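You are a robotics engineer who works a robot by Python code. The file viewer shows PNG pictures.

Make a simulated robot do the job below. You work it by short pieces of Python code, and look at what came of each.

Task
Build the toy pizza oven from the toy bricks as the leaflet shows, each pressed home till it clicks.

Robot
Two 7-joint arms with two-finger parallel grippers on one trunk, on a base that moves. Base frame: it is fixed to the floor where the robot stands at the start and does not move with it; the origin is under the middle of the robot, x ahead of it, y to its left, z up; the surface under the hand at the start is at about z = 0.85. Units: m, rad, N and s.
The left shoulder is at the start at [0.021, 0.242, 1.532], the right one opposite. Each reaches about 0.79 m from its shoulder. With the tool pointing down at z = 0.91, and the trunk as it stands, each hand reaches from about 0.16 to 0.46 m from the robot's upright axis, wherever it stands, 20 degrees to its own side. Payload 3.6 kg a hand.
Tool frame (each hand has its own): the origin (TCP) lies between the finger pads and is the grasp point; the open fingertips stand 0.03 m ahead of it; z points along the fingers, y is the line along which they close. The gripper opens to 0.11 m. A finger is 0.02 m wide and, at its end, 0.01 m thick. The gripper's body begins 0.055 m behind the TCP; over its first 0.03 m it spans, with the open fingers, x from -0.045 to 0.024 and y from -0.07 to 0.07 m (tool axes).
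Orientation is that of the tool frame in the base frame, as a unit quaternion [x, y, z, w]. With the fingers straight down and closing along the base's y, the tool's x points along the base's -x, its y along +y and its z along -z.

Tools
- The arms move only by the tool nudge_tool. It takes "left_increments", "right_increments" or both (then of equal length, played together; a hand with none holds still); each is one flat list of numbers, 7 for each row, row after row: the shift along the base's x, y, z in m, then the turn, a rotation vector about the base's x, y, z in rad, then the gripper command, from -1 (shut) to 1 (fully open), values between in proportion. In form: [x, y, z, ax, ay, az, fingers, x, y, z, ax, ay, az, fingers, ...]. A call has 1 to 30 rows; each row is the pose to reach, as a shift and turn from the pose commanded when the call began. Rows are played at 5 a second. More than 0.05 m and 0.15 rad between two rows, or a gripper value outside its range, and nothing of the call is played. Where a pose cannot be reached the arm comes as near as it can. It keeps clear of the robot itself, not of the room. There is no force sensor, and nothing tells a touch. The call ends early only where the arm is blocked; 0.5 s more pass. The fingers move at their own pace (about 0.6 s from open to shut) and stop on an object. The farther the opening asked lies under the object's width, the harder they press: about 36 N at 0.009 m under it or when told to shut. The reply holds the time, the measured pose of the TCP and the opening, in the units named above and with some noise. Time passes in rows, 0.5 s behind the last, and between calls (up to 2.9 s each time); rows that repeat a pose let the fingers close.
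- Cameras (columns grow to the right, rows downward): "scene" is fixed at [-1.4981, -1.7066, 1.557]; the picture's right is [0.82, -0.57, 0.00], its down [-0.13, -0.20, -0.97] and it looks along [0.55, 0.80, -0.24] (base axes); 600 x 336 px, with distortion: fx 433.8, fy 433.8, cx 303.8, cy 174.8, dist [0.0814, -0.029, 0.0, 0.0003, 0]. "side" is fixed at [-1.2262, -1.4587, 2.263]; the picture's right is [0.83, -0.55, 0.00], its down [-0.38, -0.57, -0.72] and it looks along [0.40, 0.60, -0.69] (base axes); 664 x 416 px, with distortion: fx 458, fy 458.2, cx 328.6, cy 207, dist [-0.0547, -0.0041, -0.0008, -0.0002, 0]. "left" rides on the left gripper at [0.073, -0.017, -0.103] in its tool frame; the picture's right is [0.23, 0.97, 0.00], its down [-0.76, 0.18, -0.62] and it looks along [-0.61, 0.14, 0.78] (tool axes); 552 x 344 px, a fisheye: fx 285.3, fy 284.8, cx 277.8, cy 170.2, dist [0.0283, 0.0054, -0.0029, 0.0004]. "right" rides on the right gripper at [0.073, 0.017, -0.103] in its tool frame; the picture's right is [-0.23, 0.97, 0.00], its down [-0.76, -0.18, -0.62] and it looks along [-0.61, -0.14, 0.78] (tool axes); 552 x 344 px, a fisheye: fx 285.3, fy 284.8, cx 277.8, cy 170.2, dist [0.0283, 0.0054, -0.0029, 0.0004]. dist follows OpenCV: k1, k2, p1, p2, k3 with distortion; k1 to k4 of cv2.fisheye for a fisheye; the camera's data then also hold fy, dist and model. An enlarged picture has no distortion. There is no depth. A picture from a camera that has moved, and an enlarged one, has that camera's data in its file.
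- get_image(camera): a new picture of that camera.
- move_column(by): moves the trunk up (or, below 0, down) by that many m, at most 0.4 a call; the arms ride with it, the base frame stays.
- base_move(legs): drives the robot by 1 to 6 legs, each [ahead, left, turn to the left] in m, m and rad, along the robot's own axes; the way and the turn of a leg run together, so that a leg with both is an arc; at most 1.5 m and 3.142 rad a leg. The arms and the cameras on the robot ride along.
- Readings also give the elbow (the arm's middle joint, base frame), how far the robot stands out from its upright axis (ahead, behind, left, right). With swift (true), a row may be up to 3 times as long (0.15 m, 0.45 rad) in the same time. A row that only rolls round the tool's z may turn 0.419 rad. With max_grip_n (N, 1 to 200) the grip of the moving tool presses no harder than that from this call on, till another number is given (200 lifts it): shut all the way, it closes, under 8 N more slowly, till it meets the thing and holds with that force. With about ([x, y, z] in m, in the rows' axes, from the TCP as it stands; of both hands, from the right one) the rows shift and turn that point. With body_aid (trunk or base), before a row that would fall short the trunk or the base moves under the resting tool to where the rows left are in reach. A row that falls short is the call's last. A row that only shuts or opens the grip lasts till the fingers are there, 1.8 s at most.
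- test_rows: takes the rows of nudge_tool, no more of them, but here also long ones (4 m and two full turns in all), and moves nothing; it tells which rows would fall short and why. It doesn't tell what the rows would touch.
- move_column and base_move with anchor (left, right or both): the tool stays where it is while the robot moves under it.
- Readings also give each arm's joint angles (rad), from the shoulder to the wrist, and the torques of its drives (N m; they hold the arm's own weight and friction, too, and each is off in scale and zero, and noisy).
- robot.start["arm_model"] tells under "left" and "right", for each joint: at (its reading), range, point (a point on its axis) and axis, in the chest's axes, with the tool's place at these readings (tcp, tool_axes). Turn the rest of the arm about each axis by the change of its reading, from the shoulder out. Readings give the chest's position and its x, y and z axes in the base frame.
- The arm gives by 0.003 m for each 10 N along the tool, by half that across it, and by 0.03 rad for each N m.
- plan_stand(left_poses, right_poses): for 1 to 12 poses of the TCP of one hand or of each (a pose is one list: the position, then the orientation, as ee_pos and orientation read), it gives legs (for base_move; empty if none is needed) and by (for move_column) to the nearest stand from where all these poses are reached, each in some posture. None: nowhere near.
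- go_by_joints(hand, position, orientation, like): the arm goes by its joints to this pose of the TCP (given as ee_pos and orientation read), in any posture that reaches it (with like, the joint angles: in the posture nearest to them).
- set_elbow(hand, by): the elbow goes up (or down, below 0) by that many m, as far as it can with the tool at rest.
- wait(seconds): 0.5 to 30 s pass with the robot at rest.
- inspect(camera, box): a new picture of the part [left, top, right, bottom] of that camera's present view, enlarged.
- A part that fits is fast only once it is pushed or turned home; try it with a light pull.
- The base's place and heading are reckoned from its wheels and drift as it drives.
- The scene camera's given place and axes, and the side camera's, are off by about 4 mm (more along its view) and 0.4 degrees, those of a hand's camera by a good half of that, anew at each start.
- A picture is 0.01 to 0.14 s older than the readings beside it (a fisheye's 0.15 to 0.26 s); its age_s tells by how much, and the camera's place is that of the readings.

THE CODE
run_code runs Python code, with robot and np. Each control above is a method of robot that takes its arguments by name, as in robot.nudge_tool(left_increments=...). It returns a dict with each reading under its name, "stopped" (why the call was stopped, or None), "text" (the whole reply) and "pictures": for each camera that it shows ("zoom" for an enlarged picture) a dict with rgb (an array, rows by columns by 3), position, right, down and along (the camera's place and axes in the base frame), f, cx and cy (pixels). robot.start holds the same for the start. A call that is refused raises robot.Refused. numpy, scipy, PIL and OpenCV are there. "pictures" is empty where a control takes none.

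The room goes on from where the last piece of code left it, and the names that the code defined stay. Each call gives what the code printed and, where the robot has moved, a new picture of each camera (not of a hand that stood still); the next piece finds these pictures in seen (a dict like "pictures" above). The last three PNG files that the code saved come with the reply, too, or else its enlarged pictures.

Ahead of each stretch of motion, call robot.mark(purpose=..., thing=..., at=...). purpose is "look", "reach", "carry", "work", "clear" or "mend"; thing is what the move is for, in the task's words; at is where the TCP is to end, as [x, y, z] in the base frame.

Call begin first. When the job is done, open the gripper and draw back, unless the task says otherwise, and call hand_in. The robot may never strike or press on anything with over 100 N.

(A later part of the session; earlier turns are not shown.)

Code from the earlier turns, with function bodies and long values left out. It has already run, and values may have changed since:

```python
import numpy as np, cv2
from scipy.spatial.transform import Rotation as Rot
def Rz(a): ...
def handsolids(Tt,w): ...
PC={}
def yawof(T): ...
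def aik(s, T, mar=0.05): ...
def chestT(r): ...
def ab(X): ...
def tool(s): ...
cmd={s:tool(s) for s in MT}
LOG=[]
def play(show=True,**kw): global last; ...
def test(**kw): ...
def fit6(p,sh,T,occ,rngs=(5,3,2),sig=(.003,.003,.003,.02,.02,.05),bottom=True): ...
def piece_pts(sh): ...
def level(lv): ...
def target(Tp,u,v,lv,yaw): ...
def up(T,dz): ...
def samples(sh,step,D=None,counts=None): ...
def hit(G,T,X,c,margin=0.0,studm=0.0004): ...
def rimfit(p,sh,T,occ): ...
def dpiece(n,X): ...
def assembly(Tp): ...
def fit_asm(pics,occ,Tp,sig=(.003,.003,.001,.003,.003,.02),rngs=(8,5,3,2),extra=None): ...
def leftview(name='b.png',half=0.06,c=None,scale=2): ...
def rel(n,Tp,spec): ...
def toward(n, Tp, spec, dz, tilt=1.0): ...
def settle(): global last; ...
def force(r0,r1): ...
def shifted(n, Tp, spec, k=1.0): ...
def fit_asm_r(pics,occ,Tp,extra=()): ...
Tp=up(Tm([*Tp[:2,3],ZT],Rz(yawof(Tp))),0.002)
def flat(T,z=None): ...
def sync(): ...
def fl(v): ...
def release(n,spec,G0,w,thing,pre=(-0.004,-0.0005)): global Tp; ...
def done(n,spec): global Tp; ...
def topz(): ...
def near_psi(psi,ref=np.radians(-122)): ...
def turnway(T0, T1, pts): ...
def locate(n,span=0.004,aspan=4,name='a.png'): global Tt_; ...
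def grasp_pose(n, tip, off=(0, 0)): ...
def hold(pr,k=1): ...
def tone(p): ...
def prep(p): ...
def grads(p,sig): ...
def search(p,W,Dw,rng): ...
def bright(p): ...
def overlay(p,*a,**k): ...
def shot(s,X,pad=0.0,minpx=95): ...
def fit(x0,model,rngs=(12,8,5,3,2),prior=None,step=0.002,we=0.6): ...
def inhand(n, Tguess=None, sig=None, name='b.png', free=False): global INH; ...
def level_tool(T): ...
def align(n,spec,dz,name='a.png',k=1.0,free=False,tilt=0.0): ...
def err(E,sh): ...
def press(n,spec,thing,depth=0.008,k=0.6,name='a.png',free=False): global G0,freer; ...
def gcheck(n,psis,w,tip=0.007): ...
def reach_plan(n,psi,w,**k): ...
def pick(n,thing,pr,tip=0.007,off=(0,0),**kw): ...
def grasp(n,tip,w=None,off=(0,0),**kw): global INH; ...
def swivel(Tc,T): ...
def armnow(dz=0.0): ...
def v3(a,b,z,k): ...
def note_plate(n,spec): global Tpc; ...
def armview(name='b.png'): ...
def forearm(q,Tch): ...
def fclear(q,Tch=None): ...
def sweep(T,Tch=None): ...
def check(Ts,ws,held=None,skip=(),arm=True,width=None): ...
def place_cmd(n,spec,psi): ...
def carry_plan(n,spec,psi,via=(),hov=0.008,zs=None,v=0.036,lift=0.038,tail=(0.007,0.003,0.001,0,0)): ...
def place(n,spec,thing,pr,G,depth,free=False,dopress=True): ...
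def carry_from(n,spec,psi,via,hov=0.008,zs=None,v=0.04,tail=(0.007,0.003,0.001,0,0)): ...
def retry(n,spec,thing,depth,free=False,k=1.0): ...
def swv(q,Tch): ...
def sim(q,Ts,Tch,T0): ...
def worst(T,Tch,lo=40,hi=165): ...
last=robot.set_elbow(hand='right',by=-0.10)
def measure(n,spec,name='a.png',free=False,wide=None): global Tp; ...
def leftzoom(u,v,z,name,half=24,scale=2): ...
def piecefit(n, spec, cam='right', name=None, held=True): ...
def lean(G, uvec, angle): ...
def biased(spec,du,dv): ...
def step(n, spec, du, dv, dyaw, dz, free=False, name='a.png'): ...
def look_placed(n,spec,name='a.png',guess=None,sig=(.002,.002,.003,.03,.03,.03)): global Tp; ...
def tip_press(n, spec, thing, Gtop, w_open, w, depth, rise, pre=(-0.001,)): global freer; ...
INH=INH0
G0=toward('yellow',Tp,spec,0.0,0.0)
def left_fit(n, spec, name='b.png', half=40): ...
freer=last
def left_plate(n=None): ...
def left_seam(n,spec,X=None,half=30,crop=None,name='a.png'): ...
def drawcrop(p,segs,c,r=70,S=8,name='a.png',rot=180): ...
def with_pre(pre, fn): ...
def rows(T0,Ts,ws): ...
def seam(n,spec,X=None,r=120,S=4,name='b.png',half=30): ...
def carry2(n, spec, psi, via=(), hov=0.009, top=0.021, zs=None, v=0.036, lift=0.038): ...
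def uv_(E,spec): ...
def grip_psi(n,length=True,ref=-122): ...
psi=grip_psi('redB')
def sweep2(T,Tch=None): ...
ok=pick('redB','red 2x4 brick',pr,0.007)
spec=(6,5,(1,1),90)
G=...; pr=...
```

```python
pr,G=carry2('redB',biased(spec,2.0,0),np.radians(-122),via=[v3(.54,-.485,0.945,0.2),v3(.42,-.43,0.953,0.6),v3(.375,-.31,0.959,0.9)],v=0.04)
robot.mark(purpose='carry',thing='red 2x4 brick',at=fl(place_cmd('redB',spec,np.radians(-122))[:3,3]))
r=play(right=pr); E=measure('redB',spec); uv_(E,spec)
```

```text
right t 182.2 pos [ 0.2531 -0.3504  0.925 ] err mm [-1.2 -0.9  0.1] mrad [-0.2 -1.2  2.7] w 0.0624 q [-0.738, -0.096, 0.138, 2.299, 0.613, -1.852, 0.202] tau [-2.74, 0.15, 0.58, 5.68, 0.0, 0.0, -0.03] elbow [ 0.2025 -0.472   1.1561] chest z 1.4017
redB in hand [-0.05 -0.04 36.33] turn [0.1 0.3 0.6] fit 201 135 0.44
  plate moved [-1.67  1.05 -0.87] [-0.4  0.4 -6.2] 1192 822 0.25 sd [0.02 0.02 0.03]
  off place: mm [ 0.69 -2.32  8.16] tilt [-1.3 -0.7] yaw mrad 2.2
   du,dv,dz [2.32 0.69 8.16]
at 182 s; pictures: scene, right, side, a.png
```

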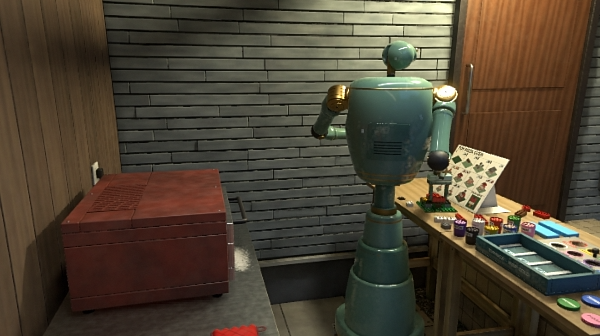

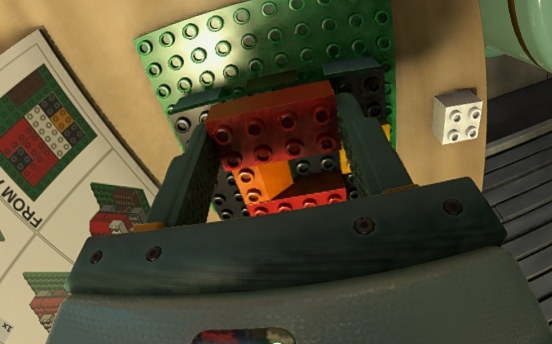

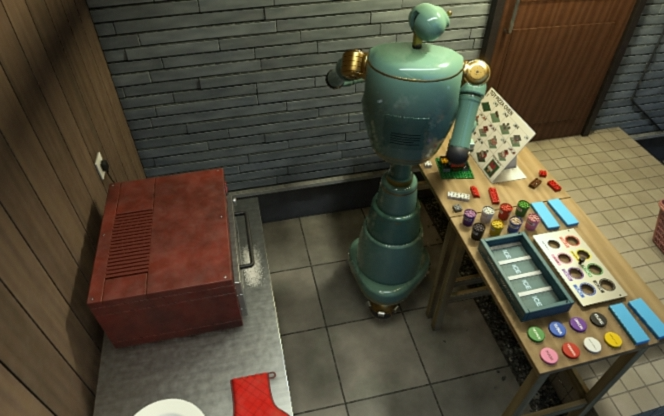

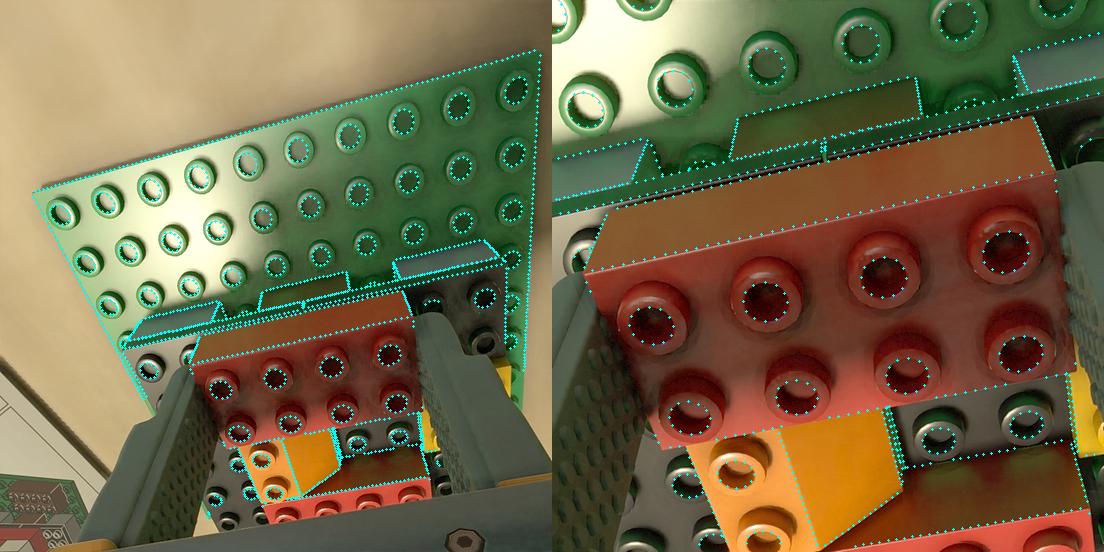

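```python
E=step('redB',spec,-1.8,-0.8,-2.0,0.0053); d=uv_(E,spec)
if err(E,PC['redB']['sh'])<0.00065:
    E=press('redB',spec,'red 2x4 brick',0.011,k=0.6); uv_(E,spec)
```

```text
redB in hand [ 0.    0.01 36.18] turn [0.  0.3 0.5] fit 201 133 0.34
  plate moved [-0.86 -0.74 -0.83] [ 0.1 -1.   2. ] 1221 798 0.24 sd [0.02 0.02 0.03]
  off place: mm [0.67 0.29 5.48] tilt [-1.2 -0.6] yaw mrad 2.0
   du,dv,dz [-0.29  0.67  5.48]
at 183 s; pictures: scene, side, a.png
```

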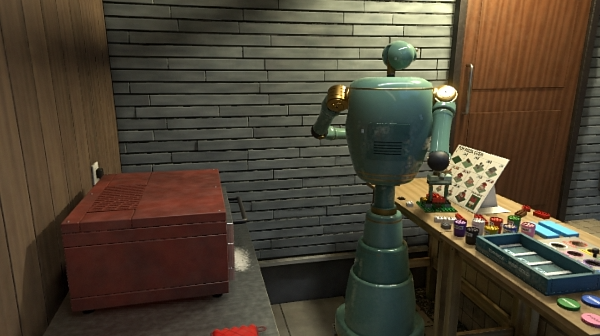

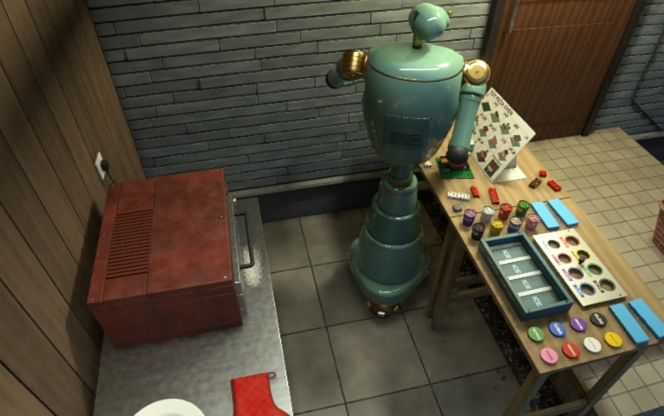

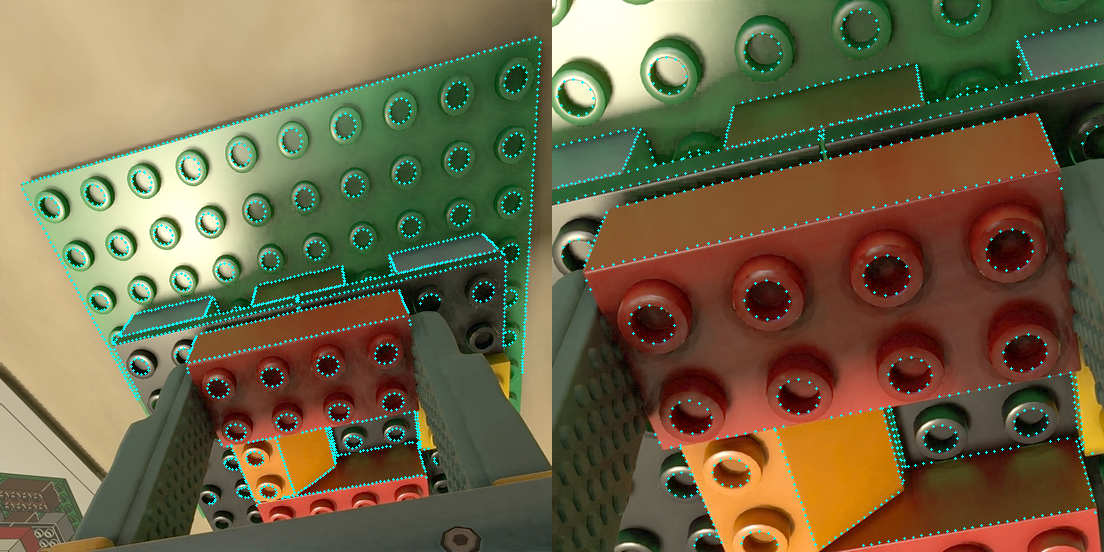

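```python
E=step('redB',spec,0.2,-0.6,-1.5,0.0049); d=uv_(E,spec)
if err(E,PC['redB']['sh'])<0.00065:
    E=press('redB',spec,'red 2x4 brick',0.011,k=0.6); uv_(E,spec)
```

```text
redB in hand [-0.09 -0.03 36.43] turn [-0.   0.5  0.1] fit 201 125 0.44
  plate moved [ 0.91  0.25 -0.28] [-0.9  0.2  0.8] 1103 798 0.23 sd [0.01 0.02 0.03]
  off place: mm [-0.06  0.11  3.75] tilt [-2.2 -0.3] yaw mrad 1.4
   du,dv,dz [-0.11 -0.06  3.75]
  force [ -0.3   4.4 -31.7] None
redB in hand [-0.03 -0.   36.2 ] turn [-0.1  0.3  1. ] fit 201 130 0.39
  plate moved [-0.21  0.75 -0.54] [ 2.3 -5.1 -4. ] 1053 730 0.24 sd [0.02 0.02 0.04]
  off place: mm [-0.03  0.12  0.2 ] tilt [-1.8  2.1] yaw mrad -2.0
   du,dv,dz [-0.12 -0.03  0.2 ]
at 185 s; pictures: scene, right, side, a.png
```

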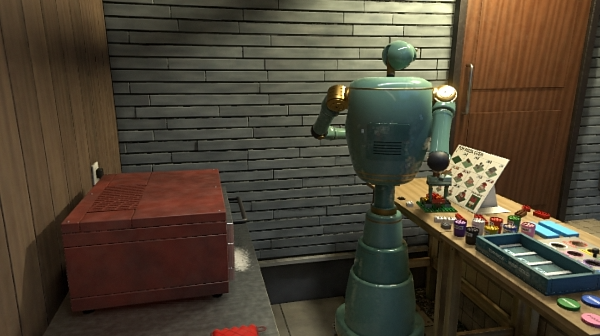

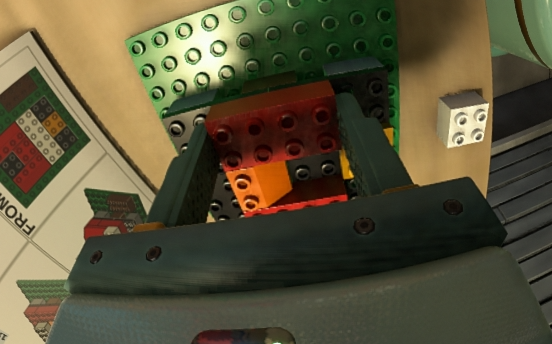

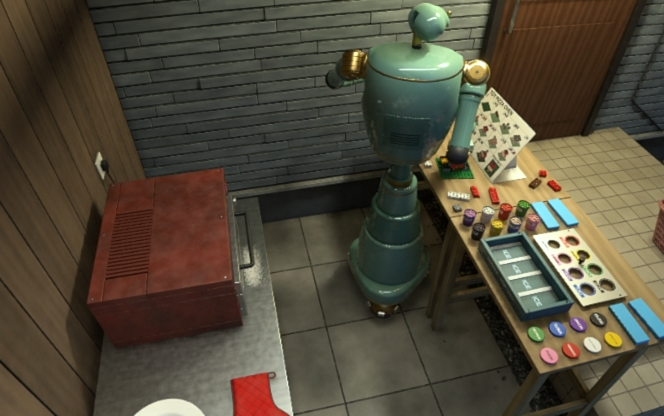

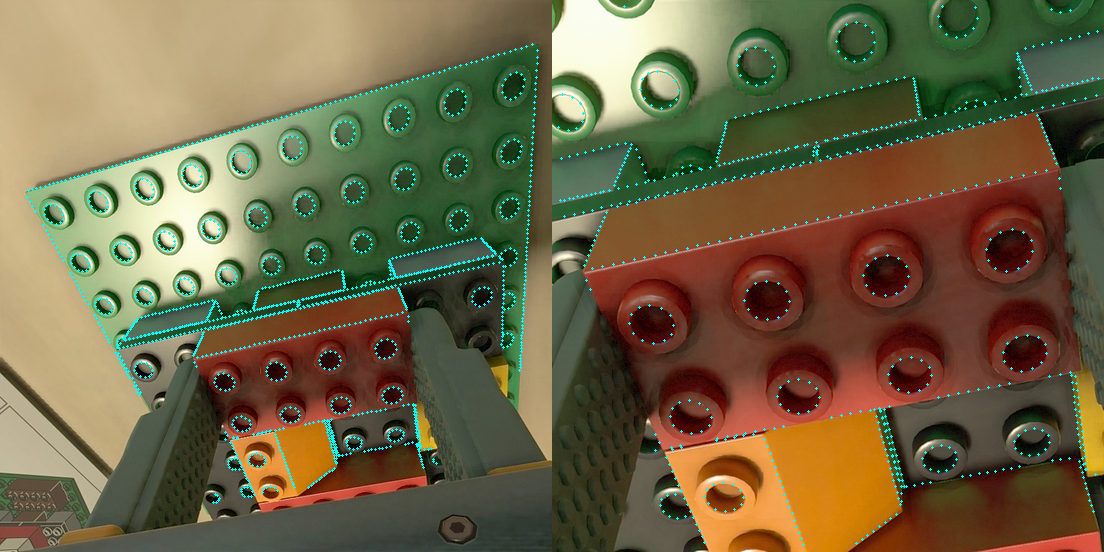

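```python
note_plate('redB',spec); release('redB',spec,G0,0.074,'red 2x4 brick')
psi=grip_psi('red26',ref=-70); print(np.degrees(psi),ab(PC['red26']['T'][:3,3]))
gcheck('red26',[psi],0.11)
pr=with_pre([(up(cmd['right'],0.012),0.074)],lambda:reach_plan('red26',psi,0.11,zs=0.953,v=0.036)); check(*pr); test(right=pr)
for T,w in zip(*pr): print(ab(T[:3,3]),round(np.degrees(near_psi(yawof(T)))),round(w,3))
```

```text
plate in command frame [ 0.2626 -0.334   0.8494] -122.83 seen [ 0.2623 -0.3343  0.8488] -122.6
-37.54037871786524 [ 0.4534 -0.4565  0.8493]
-38 3 rows; {'leaflet': (27.0, 2)} q end 
16 rows; {'leaflet': (32.7, 12), 'black1': (5.8, 0), 'orange': (7.6, 0), 'yellow': (6.4, 0), 'redB': (4.9, 0), 'black2': (5.8, 0), 'arm-leaf': (125.8, 14), 'elbow limit': (93.5, 5)} q end [-1.11  0.05  0.67  2.05  1.07 -1.34 -1.94]
every row is in reach
[ 0.362  -0.2328  0.9291] -123 0.074
[ 0.3621 -0.233   0.9391] -123 0.074
[ 0.3659 -0.2425  0.9535] -119 0.074
[ 0.3741 -0.2624  0.9551] -111 0.11
[ 0.3823 -0.2825  0.9566] -104 0.11
[ 0.3905 -0.3025  0.958 ] -96 0.11
[ 0.3987 -0.3225  0.9576] -89 0.11
[ 0.4068 -0.3426  0.9538] -81 0.11
[ 0.415  -0.3626  0.9498] -73 0.11
[ 0.4232 -0.3826  0.9459] -66 0.11
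[ 0.4314 -0.4026  0.9419] -58 0.11
[ 0.4396 -0.4226  0.938 ] -50 0.11
[ 0.4477 -0.4426  0.934 ] -43 0.11
[ 0.453  -0.4555  0.9238] -38 0.11
[ 0.4534 -0.4565  0.9153] -38 0.11
[ 0.4534 -0.4565  0.9153] -38 0.11
at 186 s; pictures: scene, right, side
```

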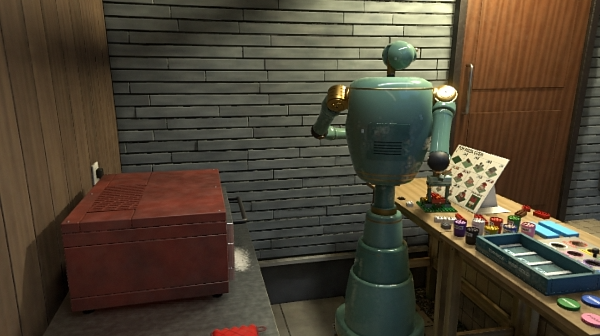

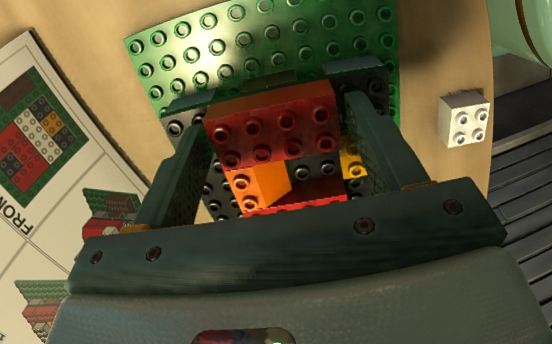

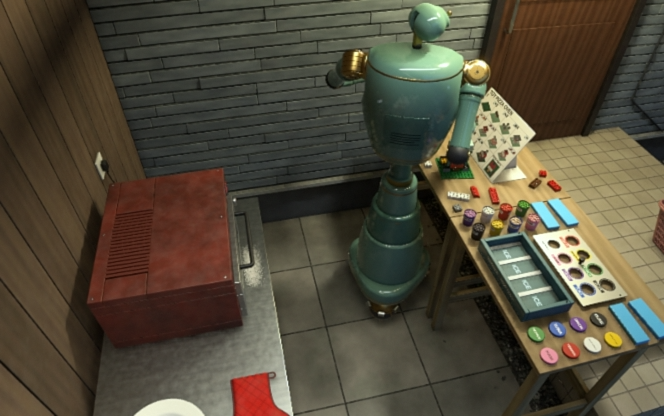

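```python
ok=pick('red26','red 2x6 brick',pr,0.0065); print(ok)
spec=(4,8,(1,1),0)
if ok:
    pr,G=carry2('red26',biased(spec,0,2.2),np.radians(-32),via=[v3(.425,-.39,0.945,0.4),v3(.41,-.29,0.96,0.8)],v=0.036); print(np.degrees(yawof(G))); check(*pr,held='red26',width=0.096); test(right=pr)
    for T in pr[0]: print(ab(T[:3,3]),round(np.degrees(near_psi(yawof(T)))))
```

```text
right t 189.9 pos [ 0.2599 -0.5905  0.9156] err mm [ 1.2 -1.4  0.3] mrad [-0.7  2.7  4.2] w 0.1101 q [-1.096, 0.052, 0.675, 2.039, 1.072, -1.349, -1.948] tau [-8.64, 2.05, 3.85, 4.24, -0.09, -0.14, 0.04] elbow [ 0.2288 -0.572   1.2439] chest z 1.4027
red26 at [ 0.2591 -0.5886  0.8493] -127.53 moved [ 0.5  0.5 -0. ] 0.01 tilt [ 2.  -2.5] fit 327 281 0.14
right t 192.0 pos [ 0.2572 -0.587   0.8868] err mm [-0.9  0.1  1.3] mrad [-3.6  0.6 -0.3] w 0.0943 q [-0.953, -0.058, 0.738, 1.951, 1.011, -1.396, -2.066] tau [-7.44, 1.81, 3.45, 4.19, -0.06, -0.08, 0.02] elbow [ 0.209  -0.5375  1.2108] chest z 1.4023
red26 in hand [ 2.68 -0.01 37.06] turn [ 0.4 -0.2 -1.6] fit 294 251 0.14
True
-32.91997935775939
17 rows; {'leaflet': (33.5, 0), 'greyE': (11.5, 16), 'arm-leaf': (117.5, 0), 'elbow limit': (124.0, 6), 'redB': (2.5, 12), 'orange': (2.6, 12), 'black2': (5.1, 16), 'greyA': (11.5, 16), 'redA': (2.7, 12)} q end [-0.53 -0.13  0.3   2.22  0.73 -2.02 -1.42]
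every row is in reach
[ 0.4521 -0.4549  0.8957] -38
[ 0.4508 -0.4516  0.922 ] -38
[ 0.4398 -0.4253  0.9333] -37
[ 0.428  -0.3967  0.9427] -36
[ 0.4214 -0.3657  0.9486] -35
[ 0.4166 -0.3339  0.9534] -35
[ 0.4119 -0.3021  0.9582] -34
[ 0.4113 -0.2698  0.9601] -34
[ 0.4134 -0.2371  0.9603] -33
[ 0.4149 -0.213   0.956 ] -33
[ 0.415  -0.2111  0.9485] -33
[ 0.415  -0.2111  0.9418] -33
[ 0.415  -0.2111  0.9355] -33
[ 0.415  -0.2111  0.9309] -33
[ 0.415  -0.2111  0.9283] -33
[ 0.415  -0.2111  0.9275] -33
[ 0.415  -0.2111  0.9275] -33
at 192 s; pictures: scene, right, side, a.png, b.png
```

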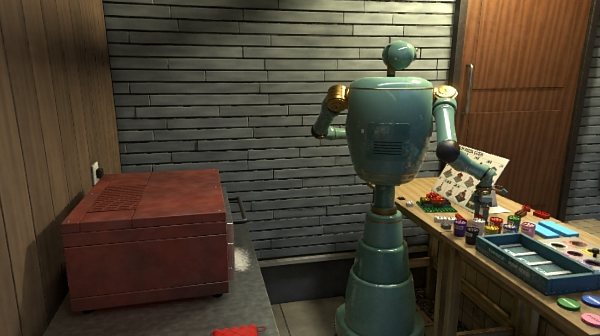

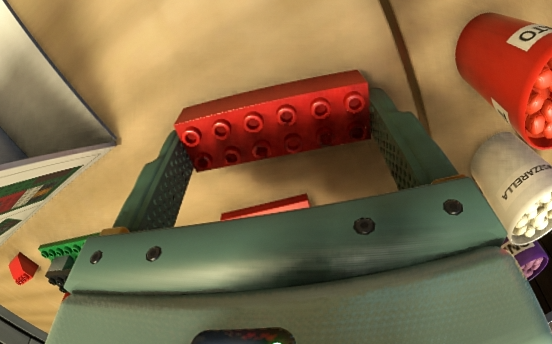

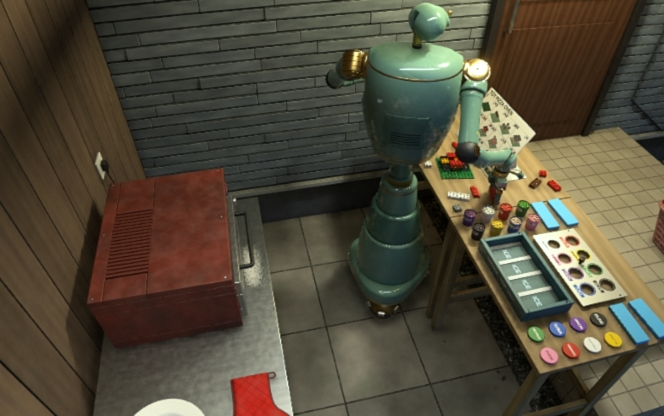

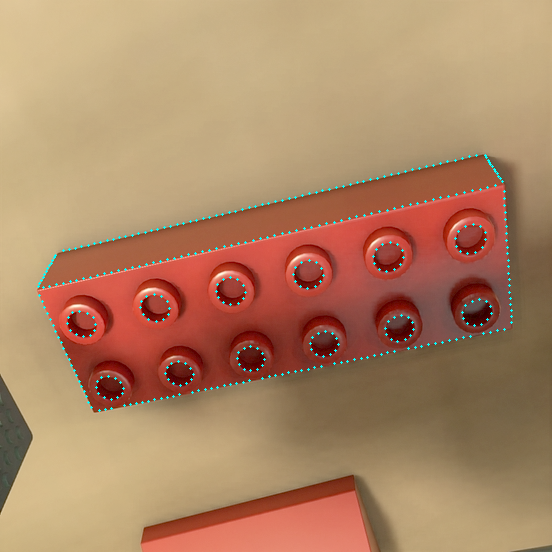

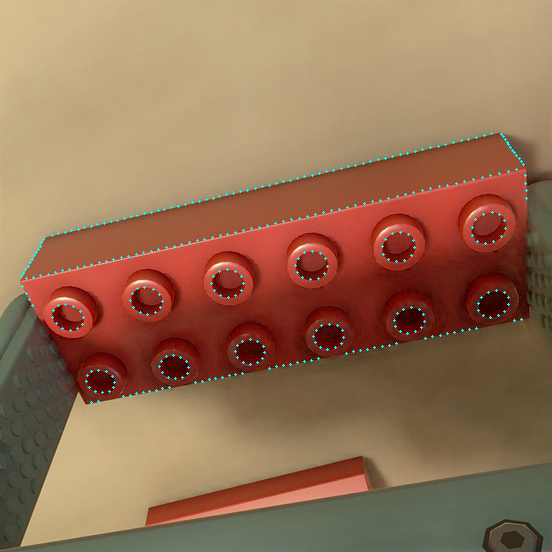

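```python
pr,G=carry2('red26',biased(spec,0.8,3.6),np.radians(-32),via=[v3(.425,-.39,0.945,0.4),v3(.41,-.29,0.96,0.8)],v=0.036,hov=0.010)
robot.mark(purpose='carry',thing='red 2x6 brick',at=fl(place_cmd('red26',spec,np.radians(-32))[:3,3]))
r=play(right=pr); E=measure('red26',spec); uv_(E,spec)
```

```text
right t 195.7 pos [ 0.3121 -0.3471  0.9281] err mm [ 0.1  0.6 -0.4] mrad [-0.1  2.   1.6] w 0.0943 q [-0.564, -0.026, 0.246, 2.224, 0.792, -2.023, -1.316] tau [-0.95, 1.27, 0.82, 5.88, -0.05, -0.14, 0.04] elbow [ 0.2439 -0.4438  1.1264] chest z 1.4014
red26 in hand [ 3.   -0.02 39.1 ] turn [-0.1 -0.7  1.5] fit 295 152 0.37
  plate moved [ 0.27  0.22 -0.17] [-0.2  0.7  0.9] 1134 847 0.22 sd [0.02 0.02 0.04]
  off place: mm [0.44 3.72 7.86] tilt [-0.6  1.9] yaw mrad -6.4
   du,dv,dz [0.44 3.72 7.86]
at 196 s; pictures: scene, right, side, a.png
```

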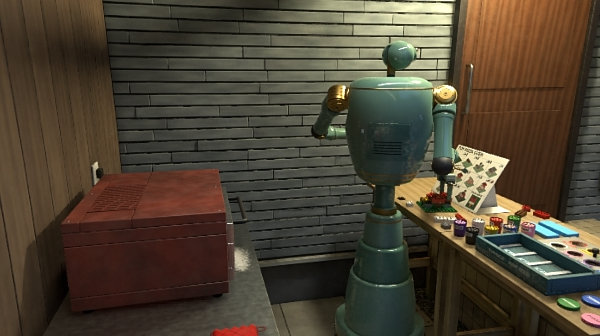

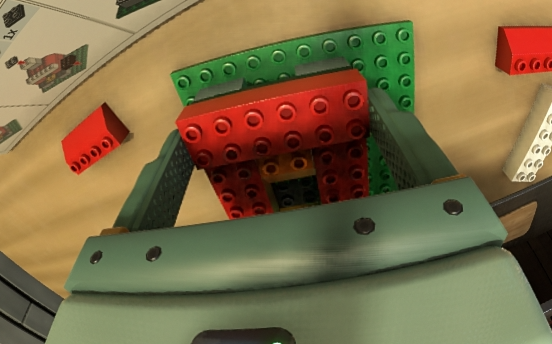

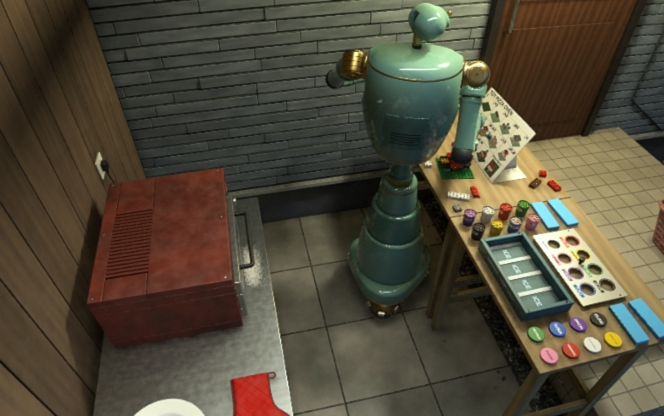

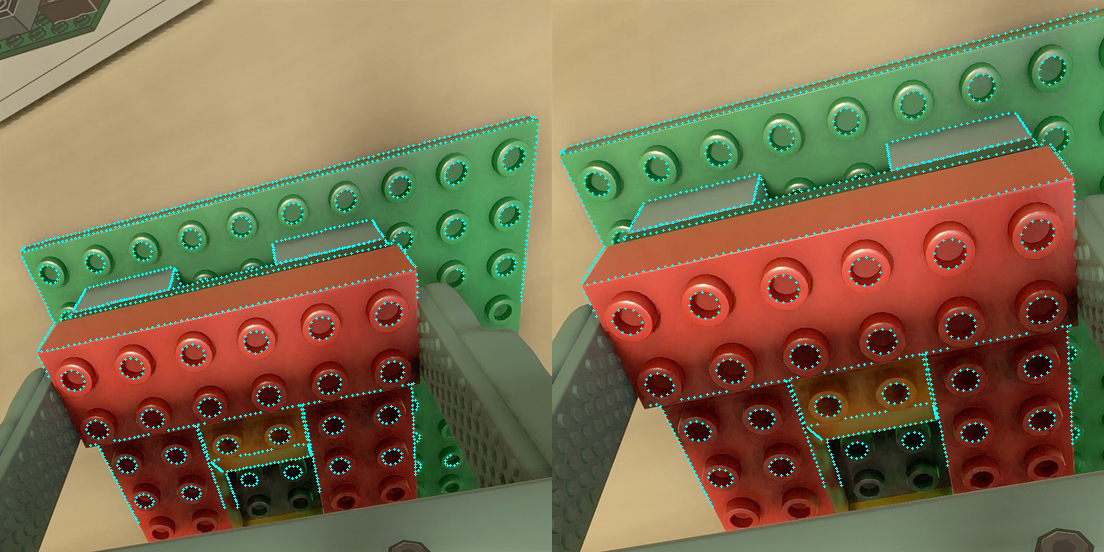

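```python
p=inhand('red26',name='b.png',free=True); E=rel('red26',Tp,spec)
Tt=tool('right'); hs=handsolids(Tt,last['right_gripper_width']+0.001)
for dz in (0.0371,0.038,0.039):
    I0=INH.copy(); I0[2,3]=dz
    T2,i2=fit6(p,PC['red26']['sh'],Tt@I0,hs,(8,6,4,3,2),(.003,.003,.003,.05,.05,.05)); I=np.linalg.inv(Tt)@T2
    print(np.round(I[:3,3]*1000,2),np.round(I[:3,2]*1000,1),i2['n'],i2['good'],round(i2['med'],2))
overlay(p,[(PC['red26']['sh'],T2)],'a.png',hs,scale=2,studs=False)
```

```text
red26 in hand [ 2.23 -0.01 39.24] turn [ -0.1 -32.5   1.1] fit 297 245 0.18
  off place: mm [0.45 2.95 7.72] tilt [-0.5 33.7] yaw mrad -6.0
[ 2.21 -0.01 39.24] [  33.4    0.1 -999.4] 297 239 0.18
[ 2.23 -0.02 39.24] [  32.7    0.2 -999.5] 297 239 0.18
[ 2.24 -0.01 39.24] [  32.5   -0.2 -999.5] 297 242 0.19
at 196 s; pictures: b.png, a.png
```

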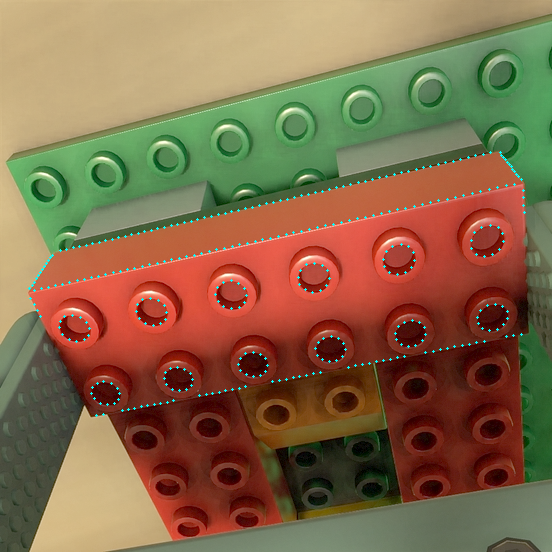

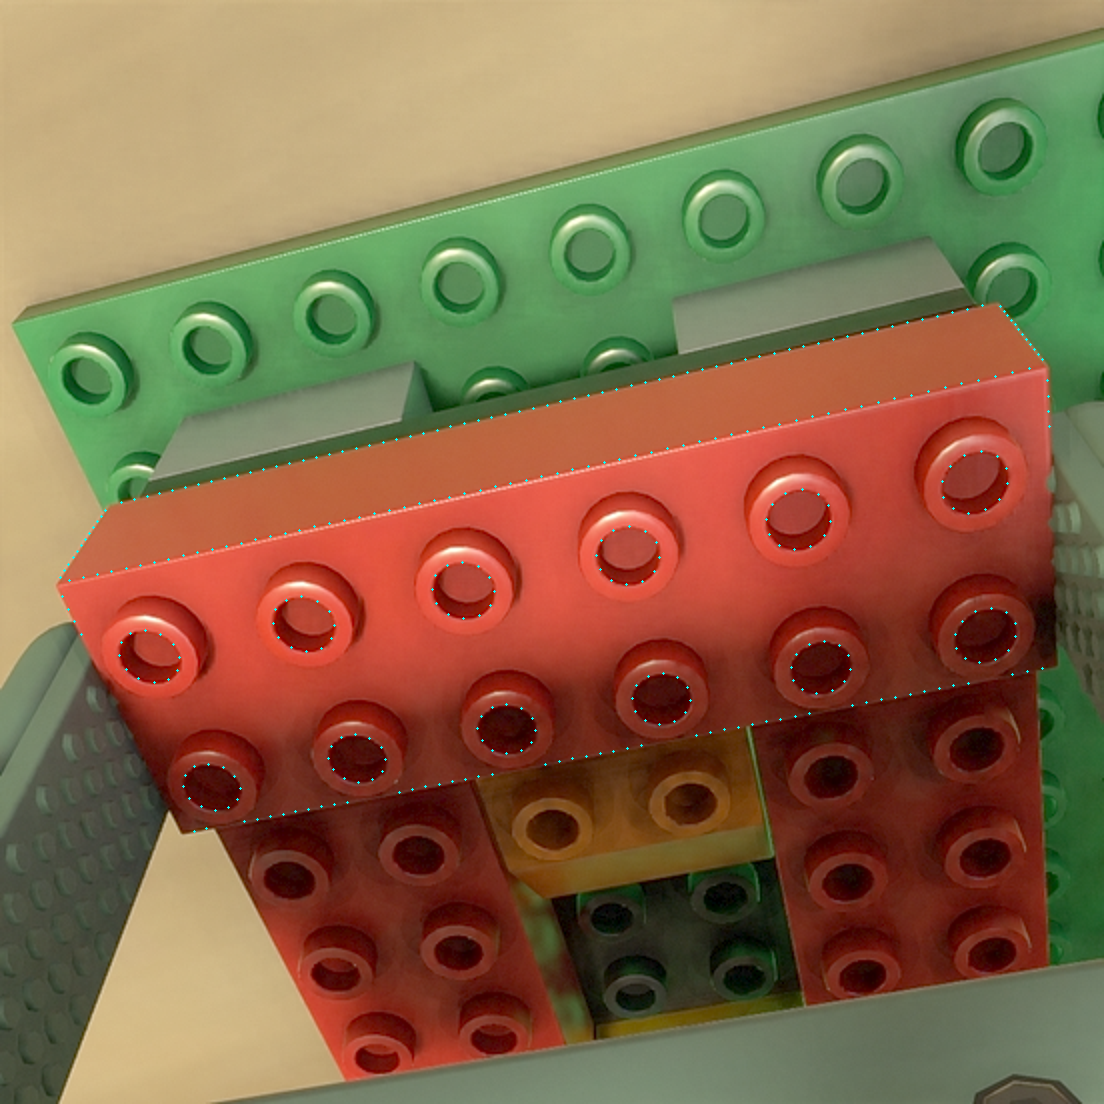

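```python
G=toward('red26',Tp,biased(spec,0,0.45),0.0057,1.0); print(np.round((G-cmd['right'])[:3,3]*1000,2),np.round(Rot.from_matrix(G[:3,:3]@cmd['right'][:3,:3].T).as_rotvec()*1000,1))
d=E[2,3]-0.0057
play(show=False,right=([up(G,d*0.6),up(G,d*0.15),G,G],[0.0]*4)); E=measure('red26',spec,free=True); uv_(E,spec)
```

```text
[-3.01  2.4  -2.11] [-17.6 -28.7   6.1]
red26 in hand [ 2.26 -0.02 39.27] turn [ -0.1 -30.3   1.4] fit 297 247 0.11
  plate moved [-0.93 -0.12 -0.28] [-0.3  1.4 -0.1] 1149 885 0.22 sd [0.02 0.02 0.03]
  off place: mm [0.76 0.33 6.17] tilt [-1.9 -3.5] yaw mrad 2.0
   du,dv,dz [0.76 0.33 6.17]
at 197 s; pictures: scene, right, side, a.png
```

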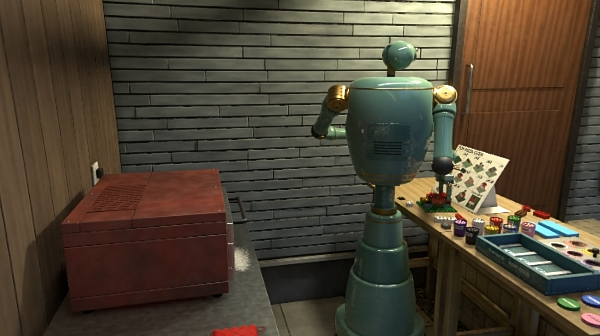

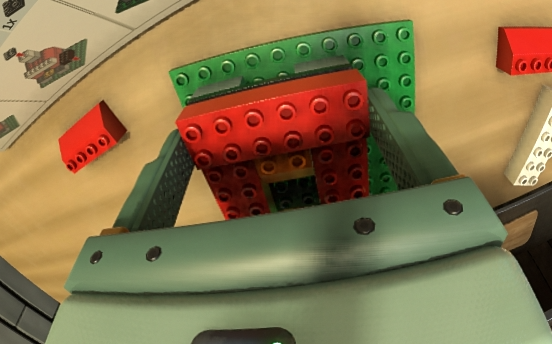

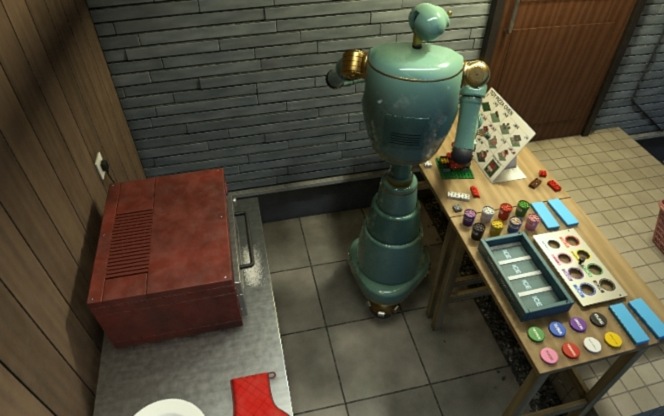

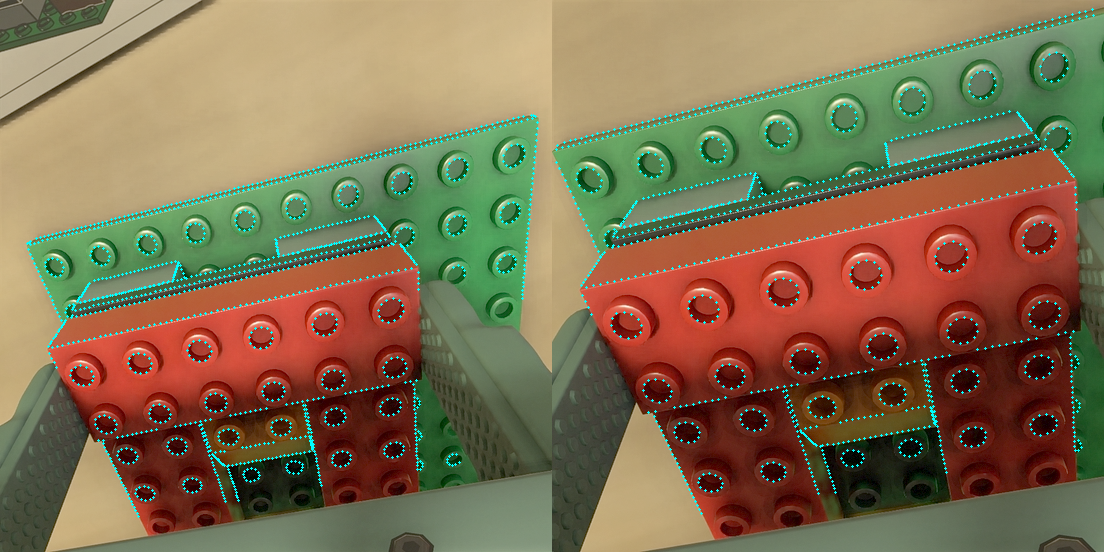

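```python
E=step('red26',spec,-0.65,-0.25,-1.5,0.0049,free=True); uv_(E,spec)
if err(E,PC['red26']['sh'])<0.00068:
    E=press('red26',spec,'red 2x6 brick',0.0135,k=0.6,free=True); uv_(E,spec); seam('red26',spec,r=170,S=3)
```

```text
red26 in hand [ 2.25 -0.02 39.26] turn [ -0.1 -30.7   1.3] fit 297 248 0.12
  plate moved [-0.42  0.92 -1.36] [ 0.3  0.6 -1.9] 1127 864 0.22 sd [0.02 0.02 0.04]
  off place: mm [-0.57  0.38  5.48] tilt [-2.3 -3.3] yaw mrad 2.3
   du,dv,dz [-0.57  0.38  5.48]
at 197 s; pictures: scene, side, a.png
```

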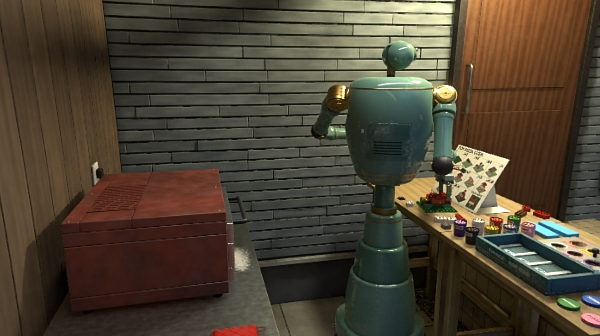

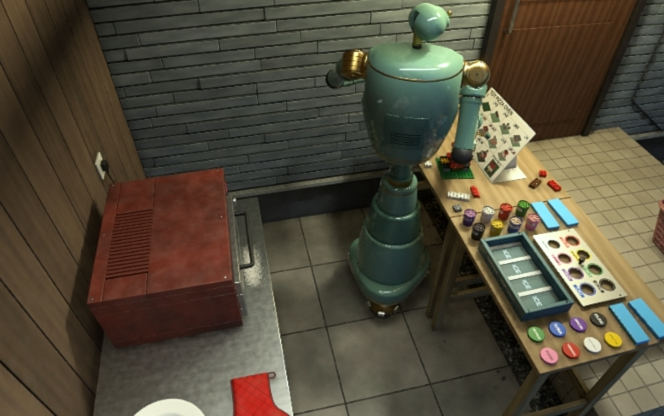

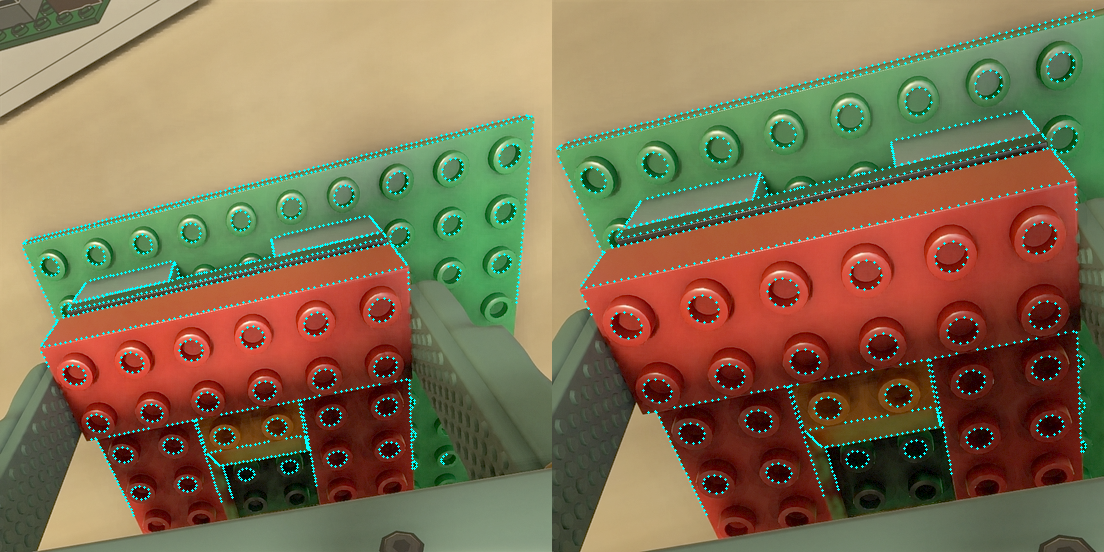

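```python
E=press('red26',spec,'red 2x6 brick',0.0135,k=0.8,free=True); uv_(E,spec); seam('red26',spec,r=170,S=3)
```

```text
force [  4.4   1.3 -42. ] None
red26 in hand [ 2.23 -0.   36.18] turn [ -0.5 -43.1   3.2] fit 297 237 0.15
  plate moved [ 0.68 -0.38 -0.35] [-0.3  4.9  0.9] 1189 915 0.22 sd [0.02 0.02 0.04]
  off place: mm [-0.89 -0.41  3.95] tilt [ 0.6 -0.7] yaw mrad 0.6
   du,dv,dz [-0.89 -0.41  3.95]
at 199 s; pictures: scene, right, side, a.png, b.png
```

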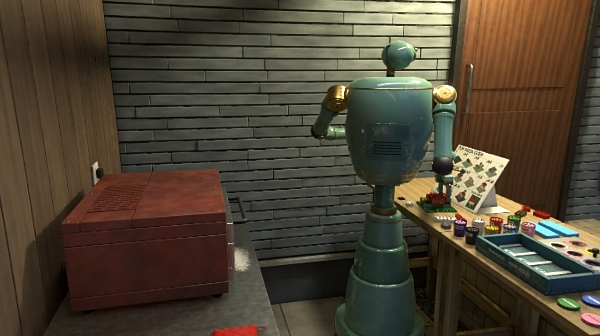

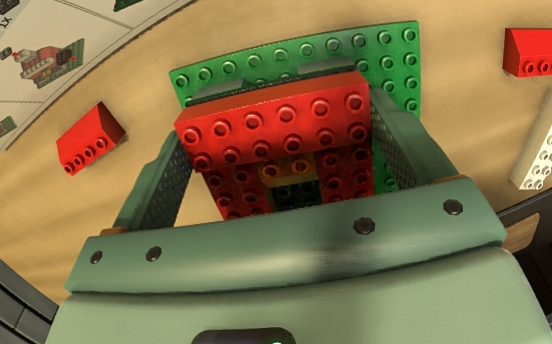

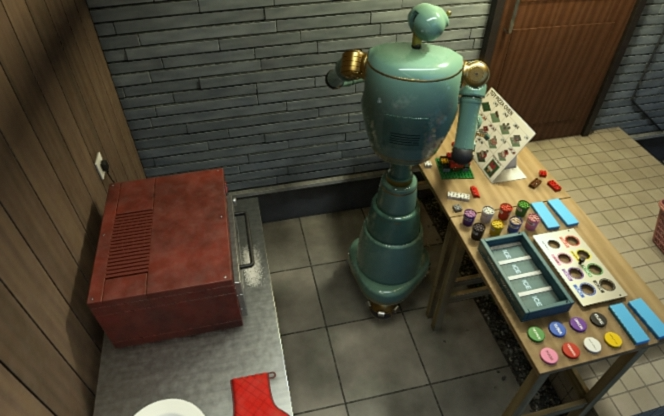

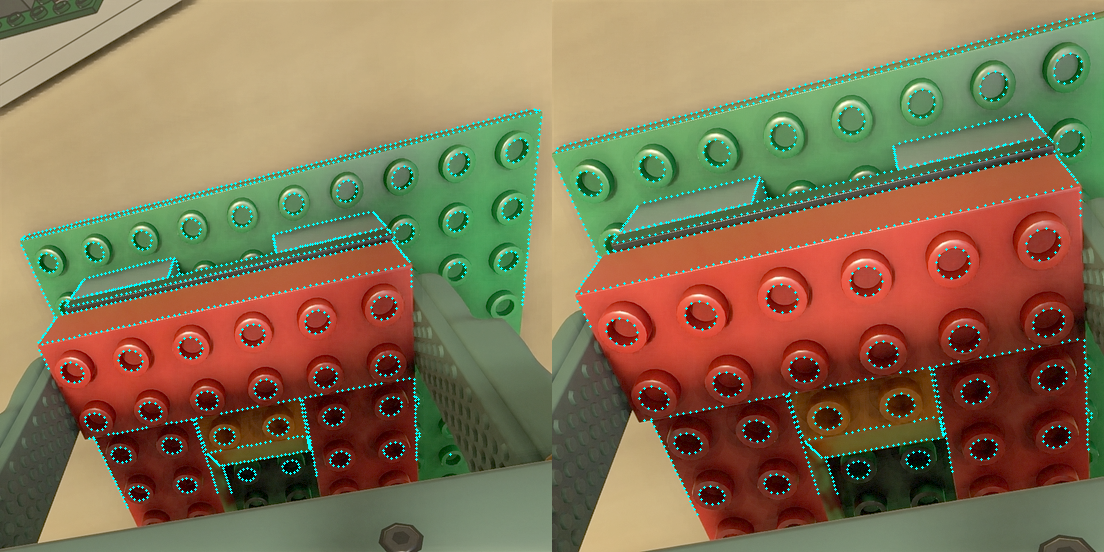

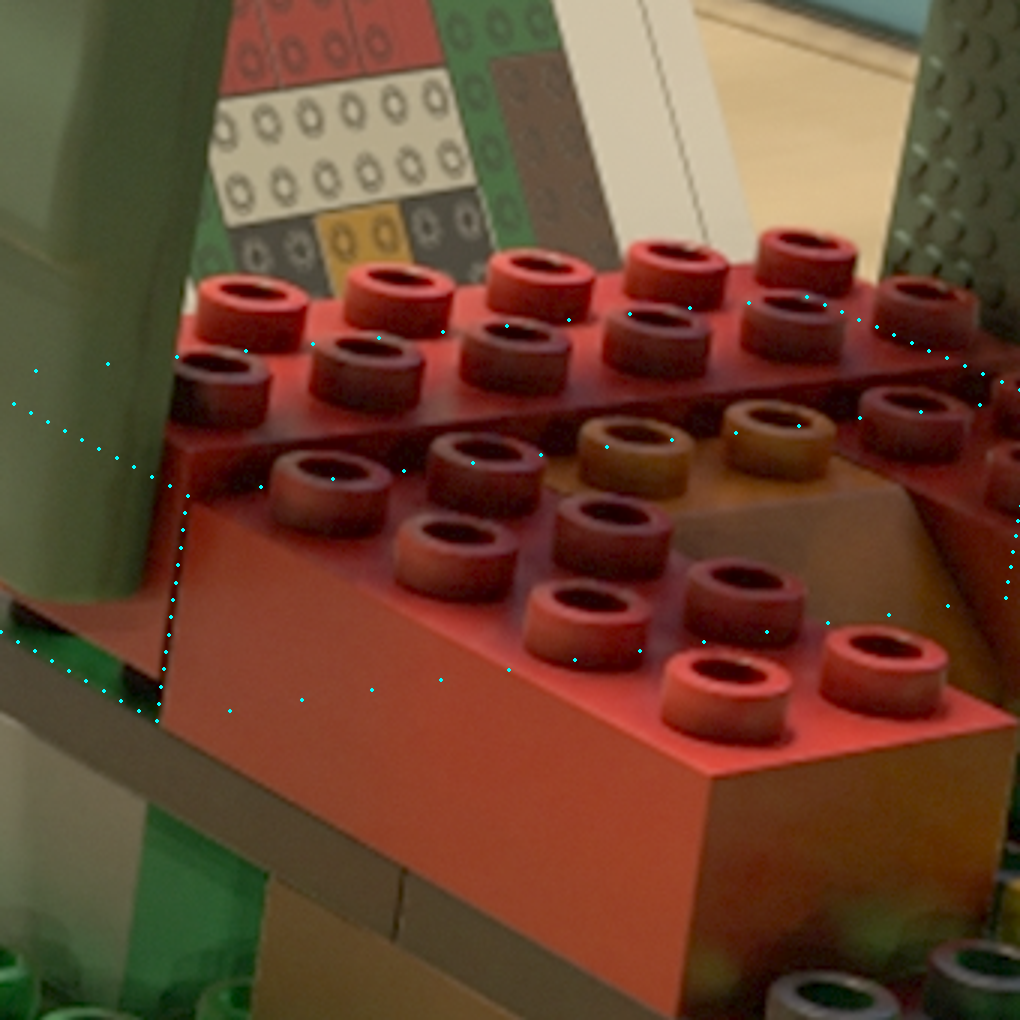

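```python
Rp=Rz(yawof(Tp)); G1=up(G0,-0.0031); G1[:3,3]+=Rp@[0.0007,0.0001,0]
robot.mark(purpose='mend',thing='red 2x6 brick',at=fl(G1[:3,3]))
play(show=False,right=([up(G0,-0.006),up(G0,0.0005),up(G1,0.006),up(G1,0.0054),up(G1,0.0052)],[0.0]*5)); E=measure('red26',spec,free=True); uv_(E,spec)
```

```text
red26 in hand [ 2.29 -0.01 35.96] turn [ -0.4 -41.3   2.7] fit 297 232 0.14
  plate moved [ 2.48 -0.5   0.44] [-5.9 -9.  -8.7] 1172 843 0.22 sd [0.02 0.02 0.04]
  off place: mm [-0.   -0.07  3.36] tilt [-0.1 18.3] yaw mrad 1.9
   du,dv,dz [-0.   -0.07  3.36]
at 201 s; pictures: scene, side, a.png
```

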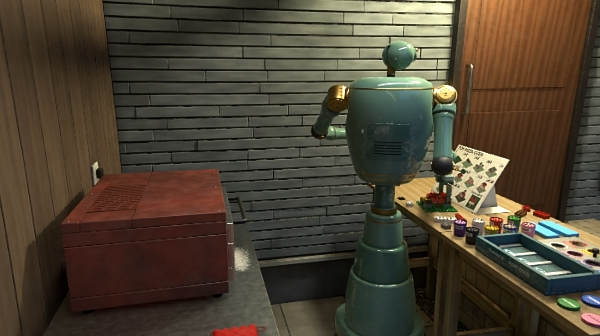

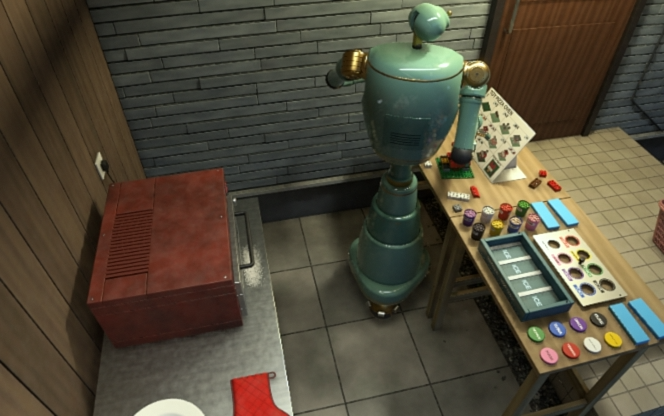

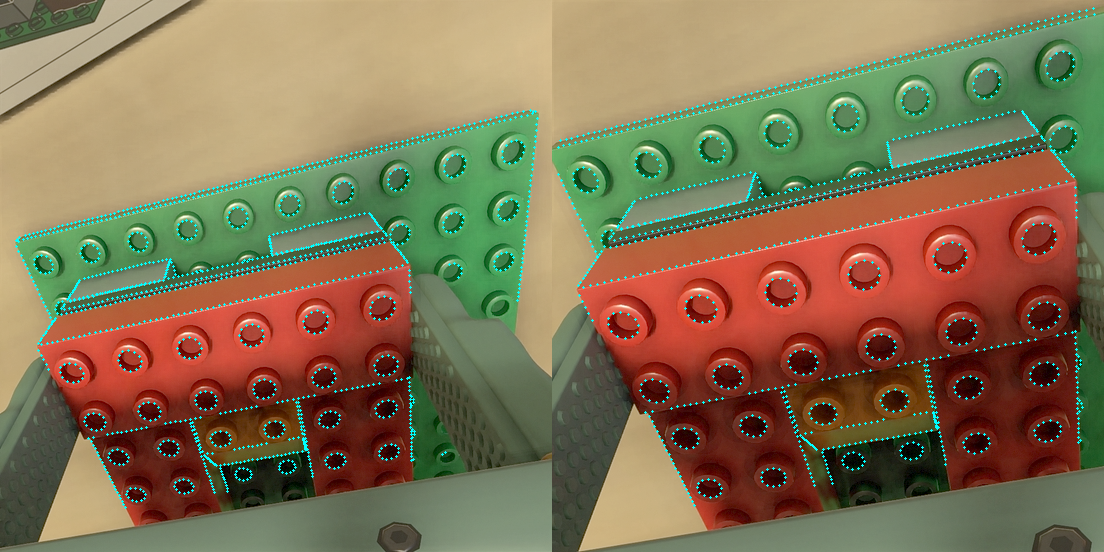

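```python
def press2(n,spec,thing,depth,free=False,name='a.png',lean_=None):
    # straight down from where the piece already sits in the lead-in
    global G0,freer
    freer=last; E=np.linalg.inv(target(Tp,*spec))@PC[n]['T']; G0=up(cmd['right'],-E[2,3])
    robot.mark(purpose='work',thing=thing,at=fl(G0[:3,3]))
    ds=list(np.linspace(0.001,-depth,int(np.ceil((depth+0.001)/0.0035))+1))+[-depth]
    play(show=False,right=([up(G0,d) for d in ds],[0.0]*len(ds))); print('  force',force(freer,last)[0],last['stopped']); return measure(n,spec,name,free)
E=press2('red26',spec,'red 2x6 brick',0.0142,free=True); uv_(E,spec); seam('red26',spec,r=170,S=3)
```

```text
force [ -0.1   3.9 -34.5] None
red26 in hand [ 2.33  0.   35.98] turn [ -0.4 -39.1   2.8] fit 217 187 0.12
  plate moved [-2.1  -0.89 -0.26] [-0.3  0.8  1.2] 1047 770 0.25 sd [0.02 0.02 0.04]
  off place: mm [-0.01 -0.02 -0.19] tilt [ 0.5 -3.9] yaw mrad 1.8
   du,dv,dz [-0.01 -0.02 -0.19]
at 202 s; pictures: scene, right, side, a.png, b.png
```

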